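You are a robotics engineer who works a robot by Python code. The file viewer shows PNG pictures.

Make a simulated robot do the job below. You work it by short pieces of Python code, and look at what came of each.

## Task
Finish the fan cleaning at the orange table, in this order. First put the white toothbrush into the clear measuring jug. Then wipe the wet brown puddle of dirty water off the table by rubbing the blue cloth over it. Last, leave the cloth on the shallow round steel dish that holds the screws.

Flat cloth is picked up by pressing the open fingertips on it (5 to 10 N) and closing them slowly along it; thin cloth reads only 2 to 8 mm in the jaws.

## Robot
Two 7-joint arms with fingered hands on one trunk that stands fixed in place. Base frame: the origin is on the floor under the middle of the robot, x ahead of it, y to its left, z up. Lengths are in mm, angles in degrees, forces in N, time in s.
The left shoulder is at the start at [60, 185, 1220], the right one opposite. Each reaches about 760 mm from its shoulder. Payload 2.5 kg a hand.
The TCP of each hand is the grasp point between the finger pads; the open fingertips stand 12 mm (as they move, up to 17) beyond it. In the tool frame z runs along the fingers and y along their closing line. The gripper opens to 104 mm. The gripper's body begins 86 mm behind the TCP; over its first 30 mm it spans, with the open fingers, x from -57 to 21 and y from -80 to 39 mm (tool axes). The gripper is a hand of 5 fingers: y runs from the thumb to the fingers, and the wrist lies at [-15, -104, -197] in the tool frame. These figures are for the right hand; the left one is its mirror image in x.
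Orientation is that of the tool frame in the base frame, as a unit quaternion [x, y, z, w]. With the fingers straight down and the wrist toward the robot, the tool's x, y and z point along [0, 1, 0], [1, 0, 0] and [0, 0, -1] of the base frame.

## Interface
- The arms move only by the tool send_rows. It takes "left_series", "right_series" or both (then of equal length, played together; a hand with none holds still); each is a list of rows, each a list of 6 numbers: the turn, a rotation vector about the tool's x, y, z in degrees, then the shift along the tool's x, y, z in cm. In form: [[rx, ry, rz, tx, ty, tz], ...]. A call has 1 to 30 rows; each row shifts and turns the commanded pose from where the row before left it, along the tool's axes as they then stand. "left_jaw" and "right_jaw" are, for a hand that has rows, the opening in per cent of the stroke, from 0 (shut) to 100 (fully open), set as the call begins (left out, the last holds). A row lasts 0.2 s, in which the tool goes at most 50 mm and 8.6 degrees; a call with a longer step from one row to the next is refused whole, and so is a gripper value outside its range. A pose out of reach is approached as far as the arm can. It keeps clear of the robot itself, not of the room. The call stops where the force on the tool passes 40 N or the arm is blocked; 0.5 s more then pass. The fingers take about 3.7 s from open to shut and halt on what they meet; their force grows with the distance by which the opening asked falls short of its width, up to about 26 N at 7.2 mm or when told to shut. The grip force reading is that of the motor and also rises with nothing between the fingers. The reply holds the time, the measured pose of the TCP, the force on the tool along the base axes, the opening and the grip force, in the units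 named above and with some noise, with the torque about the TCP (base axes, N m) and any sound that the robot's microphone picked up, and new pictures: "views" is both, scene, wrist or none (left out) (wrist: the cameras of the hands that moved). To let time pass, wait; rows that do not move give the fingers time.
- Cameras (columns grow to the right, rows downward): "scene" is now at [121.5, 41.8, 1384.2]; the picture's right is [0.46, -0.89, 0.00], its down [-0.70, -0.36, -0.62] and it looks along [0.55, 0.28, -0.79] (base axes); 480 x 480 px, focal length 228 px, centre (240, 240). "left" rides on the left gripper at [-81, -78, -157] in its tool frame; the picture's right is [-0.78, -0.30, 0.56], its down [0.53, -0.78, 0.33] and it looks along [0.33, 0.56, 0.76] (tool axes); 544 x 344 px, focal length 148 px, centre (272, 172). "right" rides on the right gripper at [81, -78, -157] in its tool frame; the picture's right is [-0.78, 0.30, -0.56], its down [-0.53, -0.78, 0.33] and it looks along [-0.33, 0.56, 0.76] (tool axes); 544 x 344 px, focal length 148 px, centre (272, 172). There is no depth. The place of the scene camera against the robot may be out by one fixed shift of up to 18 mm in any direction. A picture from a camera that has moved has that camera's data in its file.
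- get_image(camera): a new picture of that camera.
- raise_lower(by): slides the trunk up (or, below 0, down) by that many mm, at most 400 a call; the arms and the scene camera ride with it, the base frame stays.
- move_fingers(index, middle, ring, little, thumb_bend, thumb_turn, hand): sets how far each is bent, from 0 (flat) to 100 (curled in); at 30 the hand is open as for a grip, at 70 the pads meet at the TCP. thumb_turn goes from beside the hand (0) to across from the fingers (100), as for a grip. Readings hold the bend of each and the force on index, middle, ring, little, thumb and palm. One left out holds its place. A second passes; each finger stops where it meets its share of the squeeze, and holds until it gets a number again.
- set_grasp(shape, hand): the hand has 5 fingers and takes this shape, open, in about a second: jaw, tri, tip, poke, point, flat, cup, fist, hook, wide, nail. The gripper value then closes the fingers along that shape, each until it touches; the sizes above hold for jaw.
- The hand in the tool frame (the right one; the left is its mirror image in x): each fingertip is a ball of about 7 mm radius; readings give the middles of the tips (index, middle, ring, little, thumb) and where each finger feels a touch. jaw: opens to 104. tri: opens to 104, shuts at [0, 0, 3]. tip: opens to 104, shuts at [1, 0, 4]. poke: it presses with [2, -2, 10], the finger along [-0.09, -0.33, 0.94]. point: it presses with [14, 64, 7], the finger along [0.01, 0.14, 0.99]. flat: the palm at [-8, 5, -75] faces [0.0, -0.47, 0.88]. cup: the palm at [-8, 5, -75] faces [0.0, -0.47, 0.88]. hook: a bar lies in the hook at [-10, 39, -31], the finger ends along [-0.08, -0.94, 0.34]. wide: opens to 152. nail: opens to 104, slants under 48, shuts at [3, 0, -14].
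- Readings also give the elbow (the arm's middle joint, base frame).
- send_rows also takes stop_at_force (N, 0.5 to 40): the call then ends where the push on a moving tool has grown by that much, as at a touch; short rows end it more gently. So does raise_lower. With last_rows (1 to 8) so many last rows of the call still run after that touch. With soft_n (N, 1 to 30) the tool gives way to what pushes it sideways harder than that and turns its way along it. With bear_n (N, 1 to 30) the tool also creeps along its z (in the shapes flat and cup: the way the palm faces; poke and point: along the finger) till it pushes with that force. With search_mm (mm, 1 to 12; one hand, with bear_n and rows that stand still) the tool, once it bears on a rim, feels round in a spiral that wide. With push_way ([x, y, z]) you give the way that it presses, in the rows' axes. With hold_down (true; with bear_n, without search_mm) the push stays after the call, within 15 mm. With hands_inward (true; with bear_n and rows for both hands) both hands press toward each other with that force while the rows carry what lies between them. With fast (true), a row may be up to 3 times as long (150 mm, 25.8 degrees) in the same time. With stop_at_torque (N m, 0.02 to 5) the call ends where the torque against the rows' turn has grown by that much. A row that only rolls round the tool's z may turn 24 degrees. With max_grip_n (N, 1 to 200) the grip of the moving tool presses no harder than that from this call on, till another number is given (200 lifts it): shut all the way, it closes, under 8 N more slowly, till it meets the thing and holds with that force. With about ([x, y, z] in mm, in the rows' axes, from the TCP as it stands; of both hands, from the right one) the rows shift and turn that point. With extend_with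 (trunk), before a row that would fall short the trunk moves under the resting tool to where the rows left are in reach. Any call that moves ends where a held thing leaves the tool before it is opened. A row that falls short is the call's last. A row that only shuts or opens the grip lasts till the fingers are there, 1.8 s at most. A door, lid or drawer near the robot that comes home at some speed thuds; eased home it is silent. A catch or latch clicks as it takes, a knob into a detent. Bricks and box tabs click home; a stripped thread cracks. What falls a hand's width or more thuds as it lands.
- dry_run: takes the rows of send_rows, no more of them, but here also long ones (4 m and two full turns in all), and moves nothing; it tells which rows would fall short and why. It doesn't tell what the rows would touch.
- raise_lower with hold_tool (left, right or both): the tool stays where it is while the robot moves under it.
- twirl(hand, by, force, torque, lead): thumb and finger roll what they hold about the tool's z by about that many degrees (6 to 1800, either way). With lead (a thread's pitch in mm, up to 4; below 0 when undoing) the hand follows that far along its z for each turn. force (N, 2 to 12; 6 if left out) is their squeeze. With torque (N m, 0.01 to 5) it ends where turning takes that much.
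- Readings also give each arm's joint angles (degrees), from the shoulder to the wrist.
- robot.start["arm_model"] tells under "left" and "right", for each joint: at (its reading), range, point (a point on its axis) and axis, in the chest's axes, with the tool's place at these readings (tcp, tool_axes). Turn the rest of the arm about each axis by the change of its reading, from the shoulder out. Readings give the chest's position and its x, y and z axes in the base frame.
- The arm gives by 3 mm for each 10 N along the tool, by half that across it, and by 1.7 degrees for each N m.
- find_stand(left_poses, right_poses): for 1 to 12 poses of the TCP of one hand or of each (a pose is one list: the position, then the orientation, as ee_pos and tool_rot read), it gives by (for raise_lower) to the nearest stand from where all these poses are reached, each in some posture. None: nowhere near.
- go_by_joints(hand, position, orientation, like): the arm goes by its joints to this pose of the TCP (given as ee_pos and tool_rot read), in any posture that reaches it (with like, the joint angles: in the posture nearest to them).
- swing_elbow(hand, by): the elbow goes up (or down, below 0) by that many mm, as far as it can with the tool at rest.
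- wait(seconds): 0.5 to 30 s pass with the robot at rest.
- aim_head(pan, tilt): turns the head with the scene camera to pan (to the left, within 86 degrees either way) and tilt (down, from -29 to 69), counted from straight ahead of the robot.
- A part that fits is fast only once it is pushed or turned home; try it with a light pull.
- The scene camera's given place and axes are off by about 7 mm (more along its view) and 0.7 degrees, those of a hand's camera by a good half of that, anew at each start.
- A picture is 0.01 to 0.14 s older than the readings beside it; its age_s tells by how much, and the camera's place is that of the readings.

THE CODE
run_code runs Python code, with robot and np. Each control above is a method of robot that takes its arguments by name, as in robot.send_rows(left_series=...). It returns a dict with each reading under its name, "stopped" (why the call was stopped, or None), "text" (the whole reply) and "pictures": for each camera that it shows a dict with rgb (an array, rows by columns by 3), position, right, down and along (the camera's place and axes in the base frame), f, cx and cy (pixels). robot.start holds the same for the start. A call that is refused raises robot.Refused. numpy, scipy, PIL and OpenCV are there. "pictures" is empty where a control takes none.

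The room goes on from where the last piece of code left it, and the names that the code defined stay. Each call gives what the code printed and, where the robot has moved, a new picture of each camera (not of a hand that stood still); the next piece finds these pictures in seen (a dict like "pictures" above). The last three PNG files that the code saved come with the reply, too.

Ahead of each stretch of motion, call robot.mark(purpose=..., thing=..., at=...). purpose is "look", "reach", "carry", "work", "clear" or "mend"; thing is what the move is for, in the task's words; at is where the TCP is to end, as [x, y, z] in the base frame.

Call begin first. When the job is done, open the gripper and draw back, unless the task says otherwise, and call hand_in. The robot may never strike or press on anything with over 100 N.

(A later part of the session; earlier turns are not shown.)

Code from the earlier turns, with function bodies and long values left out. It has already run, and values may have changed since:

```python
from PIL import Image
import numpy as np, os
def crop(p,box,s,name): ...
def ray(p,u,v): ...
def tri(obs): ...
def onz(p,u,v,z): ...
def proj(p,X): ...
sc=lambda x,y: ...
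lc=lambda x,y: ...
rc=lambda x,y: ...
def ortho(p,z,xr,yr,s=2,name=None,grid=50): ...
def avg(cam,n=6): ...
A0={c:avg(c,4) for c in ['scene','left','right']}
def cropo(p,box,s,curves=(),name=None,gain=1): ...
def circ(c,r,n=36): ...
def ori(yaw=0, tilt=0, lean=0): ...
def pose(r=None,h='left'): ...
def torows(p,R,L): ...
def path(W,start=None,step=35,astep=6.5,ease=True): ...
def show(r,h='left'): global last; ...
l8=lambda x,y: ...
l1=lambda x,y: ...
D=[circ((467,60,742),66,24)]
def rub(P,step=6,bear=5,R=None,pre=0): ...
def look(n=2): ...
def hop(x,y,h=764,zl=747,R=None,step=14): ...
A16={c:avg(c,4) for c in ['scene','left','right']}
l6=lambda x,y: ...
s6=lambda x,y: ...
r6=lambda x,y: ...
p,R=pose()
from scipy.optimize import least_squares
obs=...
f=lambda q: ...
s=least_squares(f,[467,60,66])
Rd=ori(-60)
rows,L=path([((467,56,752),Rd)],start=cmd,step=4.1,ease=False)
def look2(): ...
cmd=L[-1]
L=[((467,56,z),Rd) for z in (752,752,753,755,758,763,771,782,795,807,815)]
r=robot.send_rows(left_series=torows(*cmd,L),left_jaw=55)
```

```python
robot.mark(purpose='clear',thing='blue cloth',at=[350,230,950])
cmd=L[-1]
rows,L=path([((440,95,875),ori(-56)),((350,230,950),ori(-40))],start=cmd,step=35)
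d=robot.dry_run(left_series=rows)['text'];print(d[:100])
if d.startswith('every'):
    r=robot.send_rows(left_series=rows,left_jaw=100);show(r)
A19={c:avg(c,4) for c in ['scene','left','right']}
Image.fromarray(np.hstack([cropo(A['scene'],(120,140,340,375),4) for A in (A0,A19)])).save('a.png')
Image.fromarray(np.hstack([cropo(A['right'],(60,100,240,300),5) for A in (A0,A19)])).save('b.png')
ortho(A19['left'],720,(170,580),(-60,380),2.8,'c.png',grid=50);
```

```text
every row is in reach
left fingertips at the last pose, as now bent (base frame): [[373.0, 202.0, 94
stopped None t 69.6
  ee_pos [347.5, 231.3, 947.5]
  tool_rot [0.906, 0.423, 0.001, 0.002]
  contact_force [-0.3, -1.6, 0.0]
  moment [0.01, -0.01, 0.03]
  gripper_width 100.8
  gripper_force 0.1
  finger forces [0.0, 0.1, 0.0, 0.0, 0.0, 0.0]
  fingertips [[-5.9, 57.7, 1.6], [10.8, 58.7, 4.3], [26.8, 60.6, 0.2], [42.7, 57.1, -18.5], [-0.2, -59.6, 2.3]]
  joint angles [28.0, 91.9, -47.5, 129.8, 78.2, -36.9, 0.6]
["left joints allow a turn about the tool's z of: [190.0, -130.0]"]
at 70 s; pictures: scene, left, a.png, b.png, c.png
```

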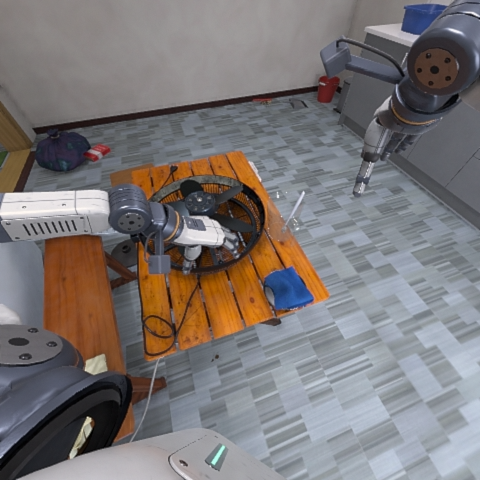

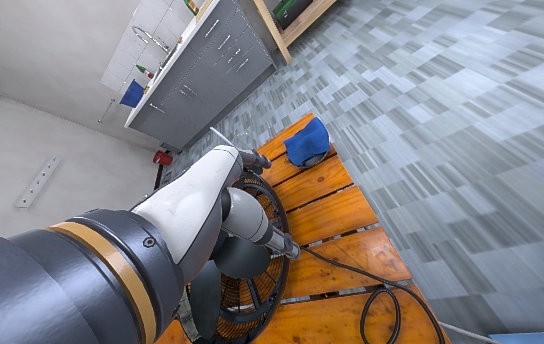

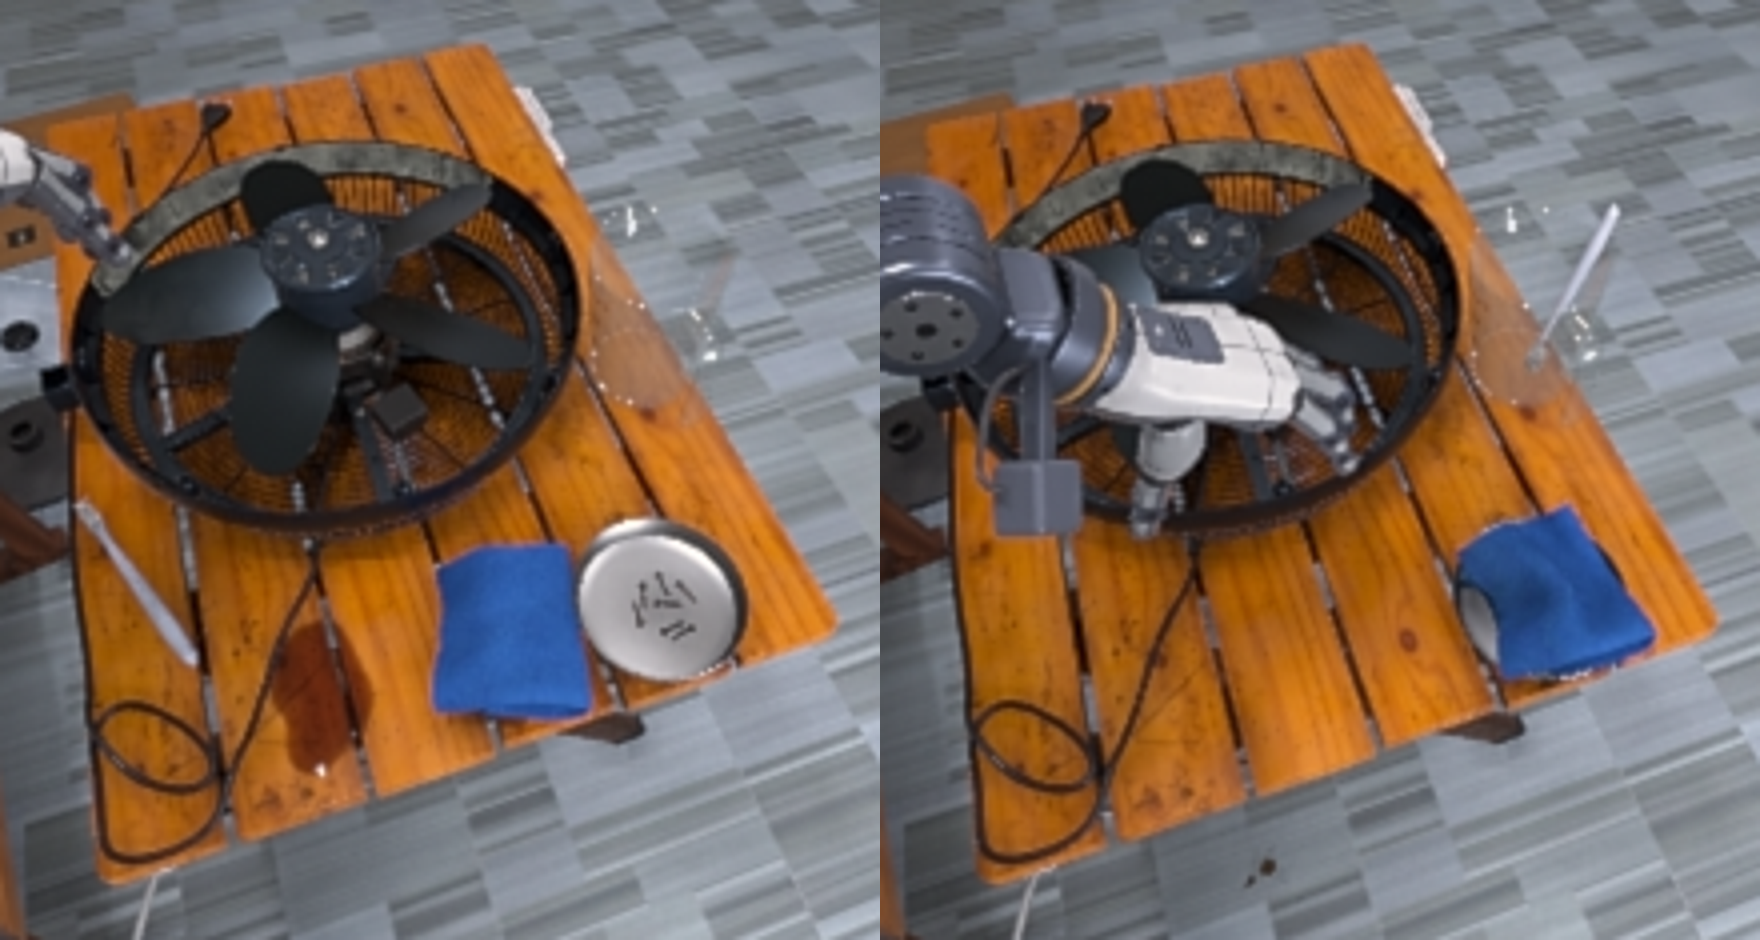

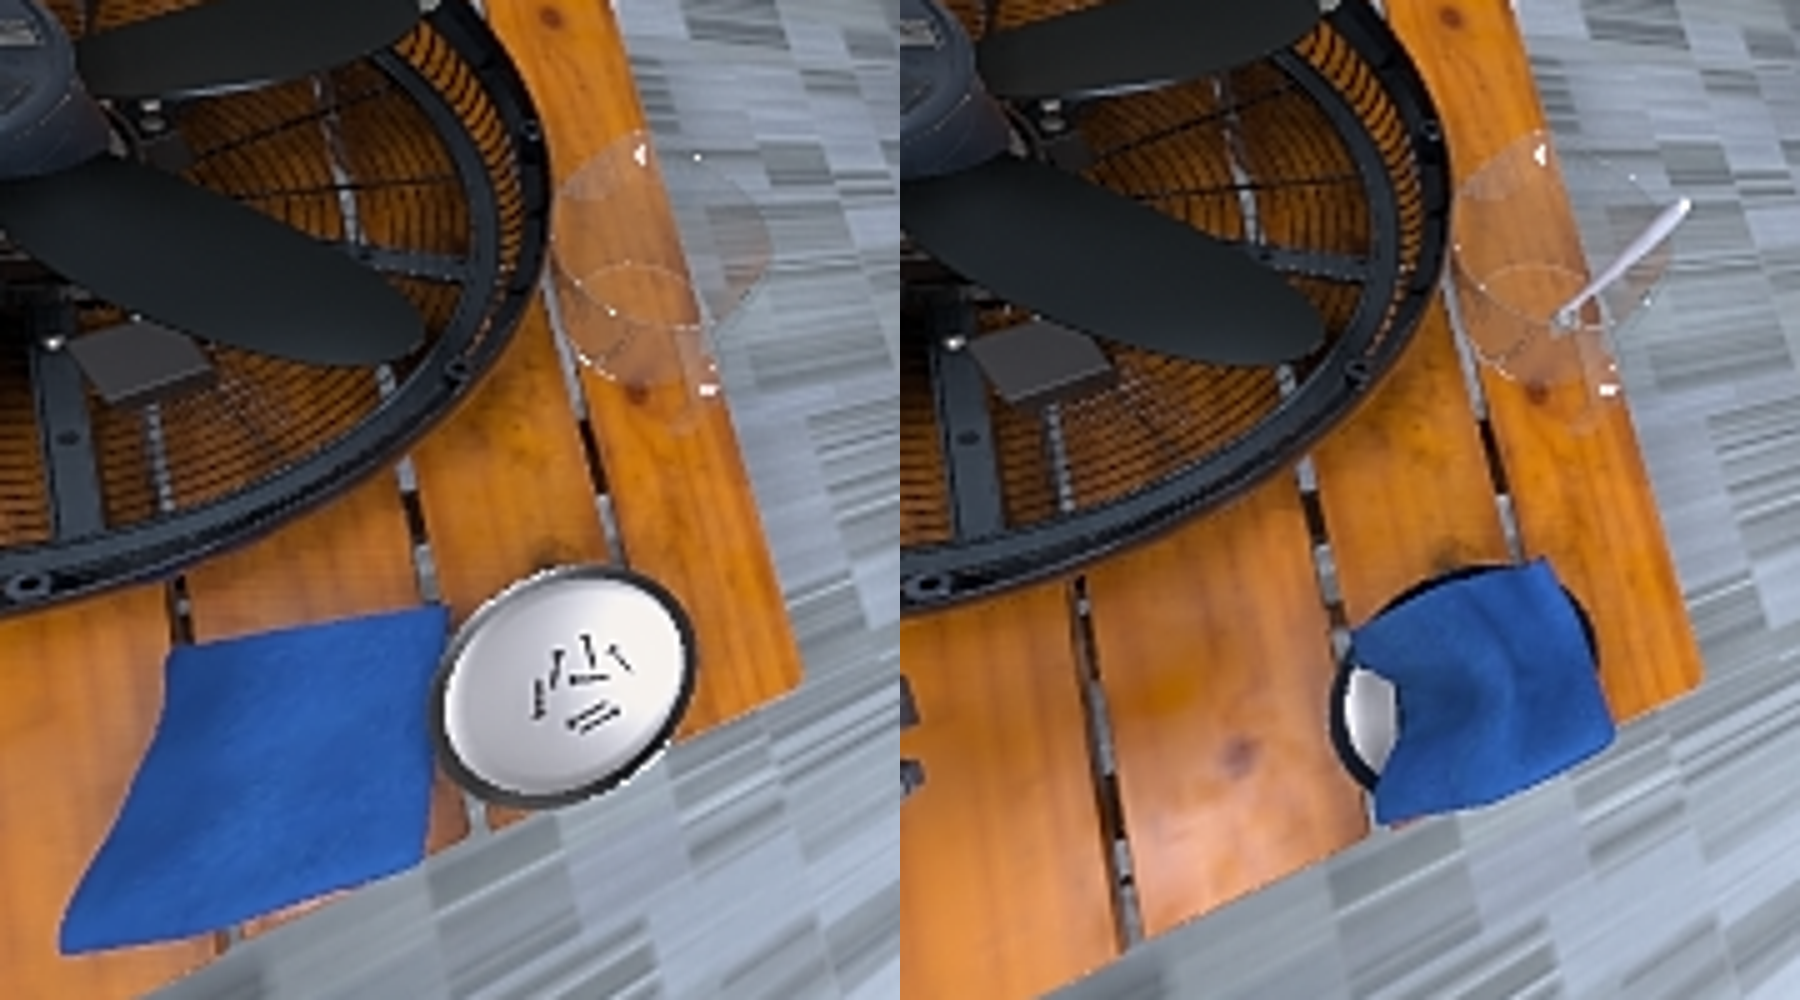

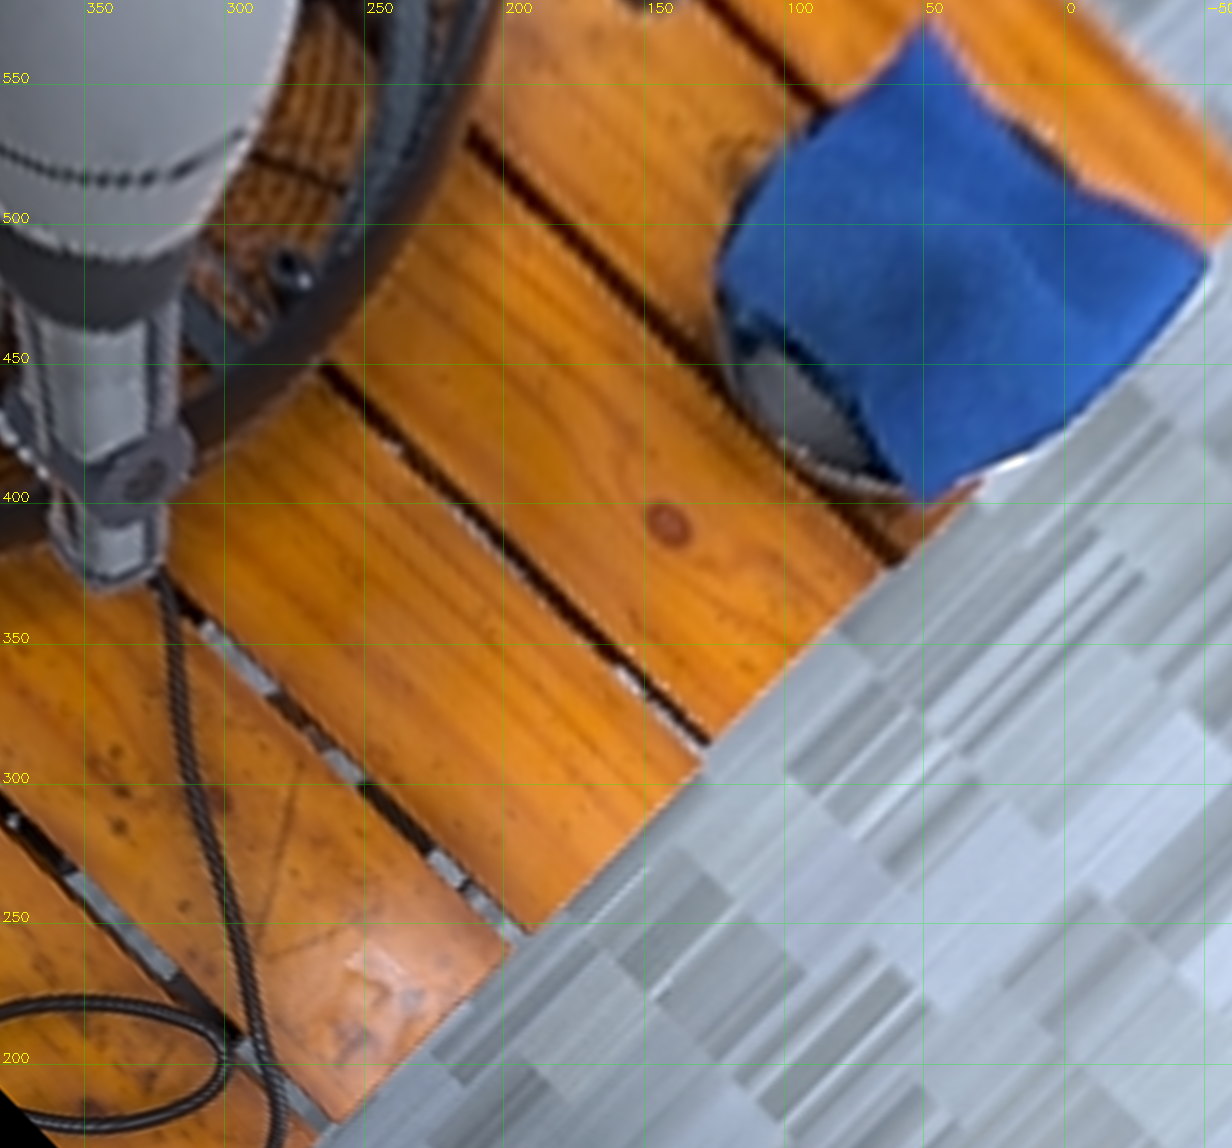

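Request:
hand_in()

```text
Handed in.
```

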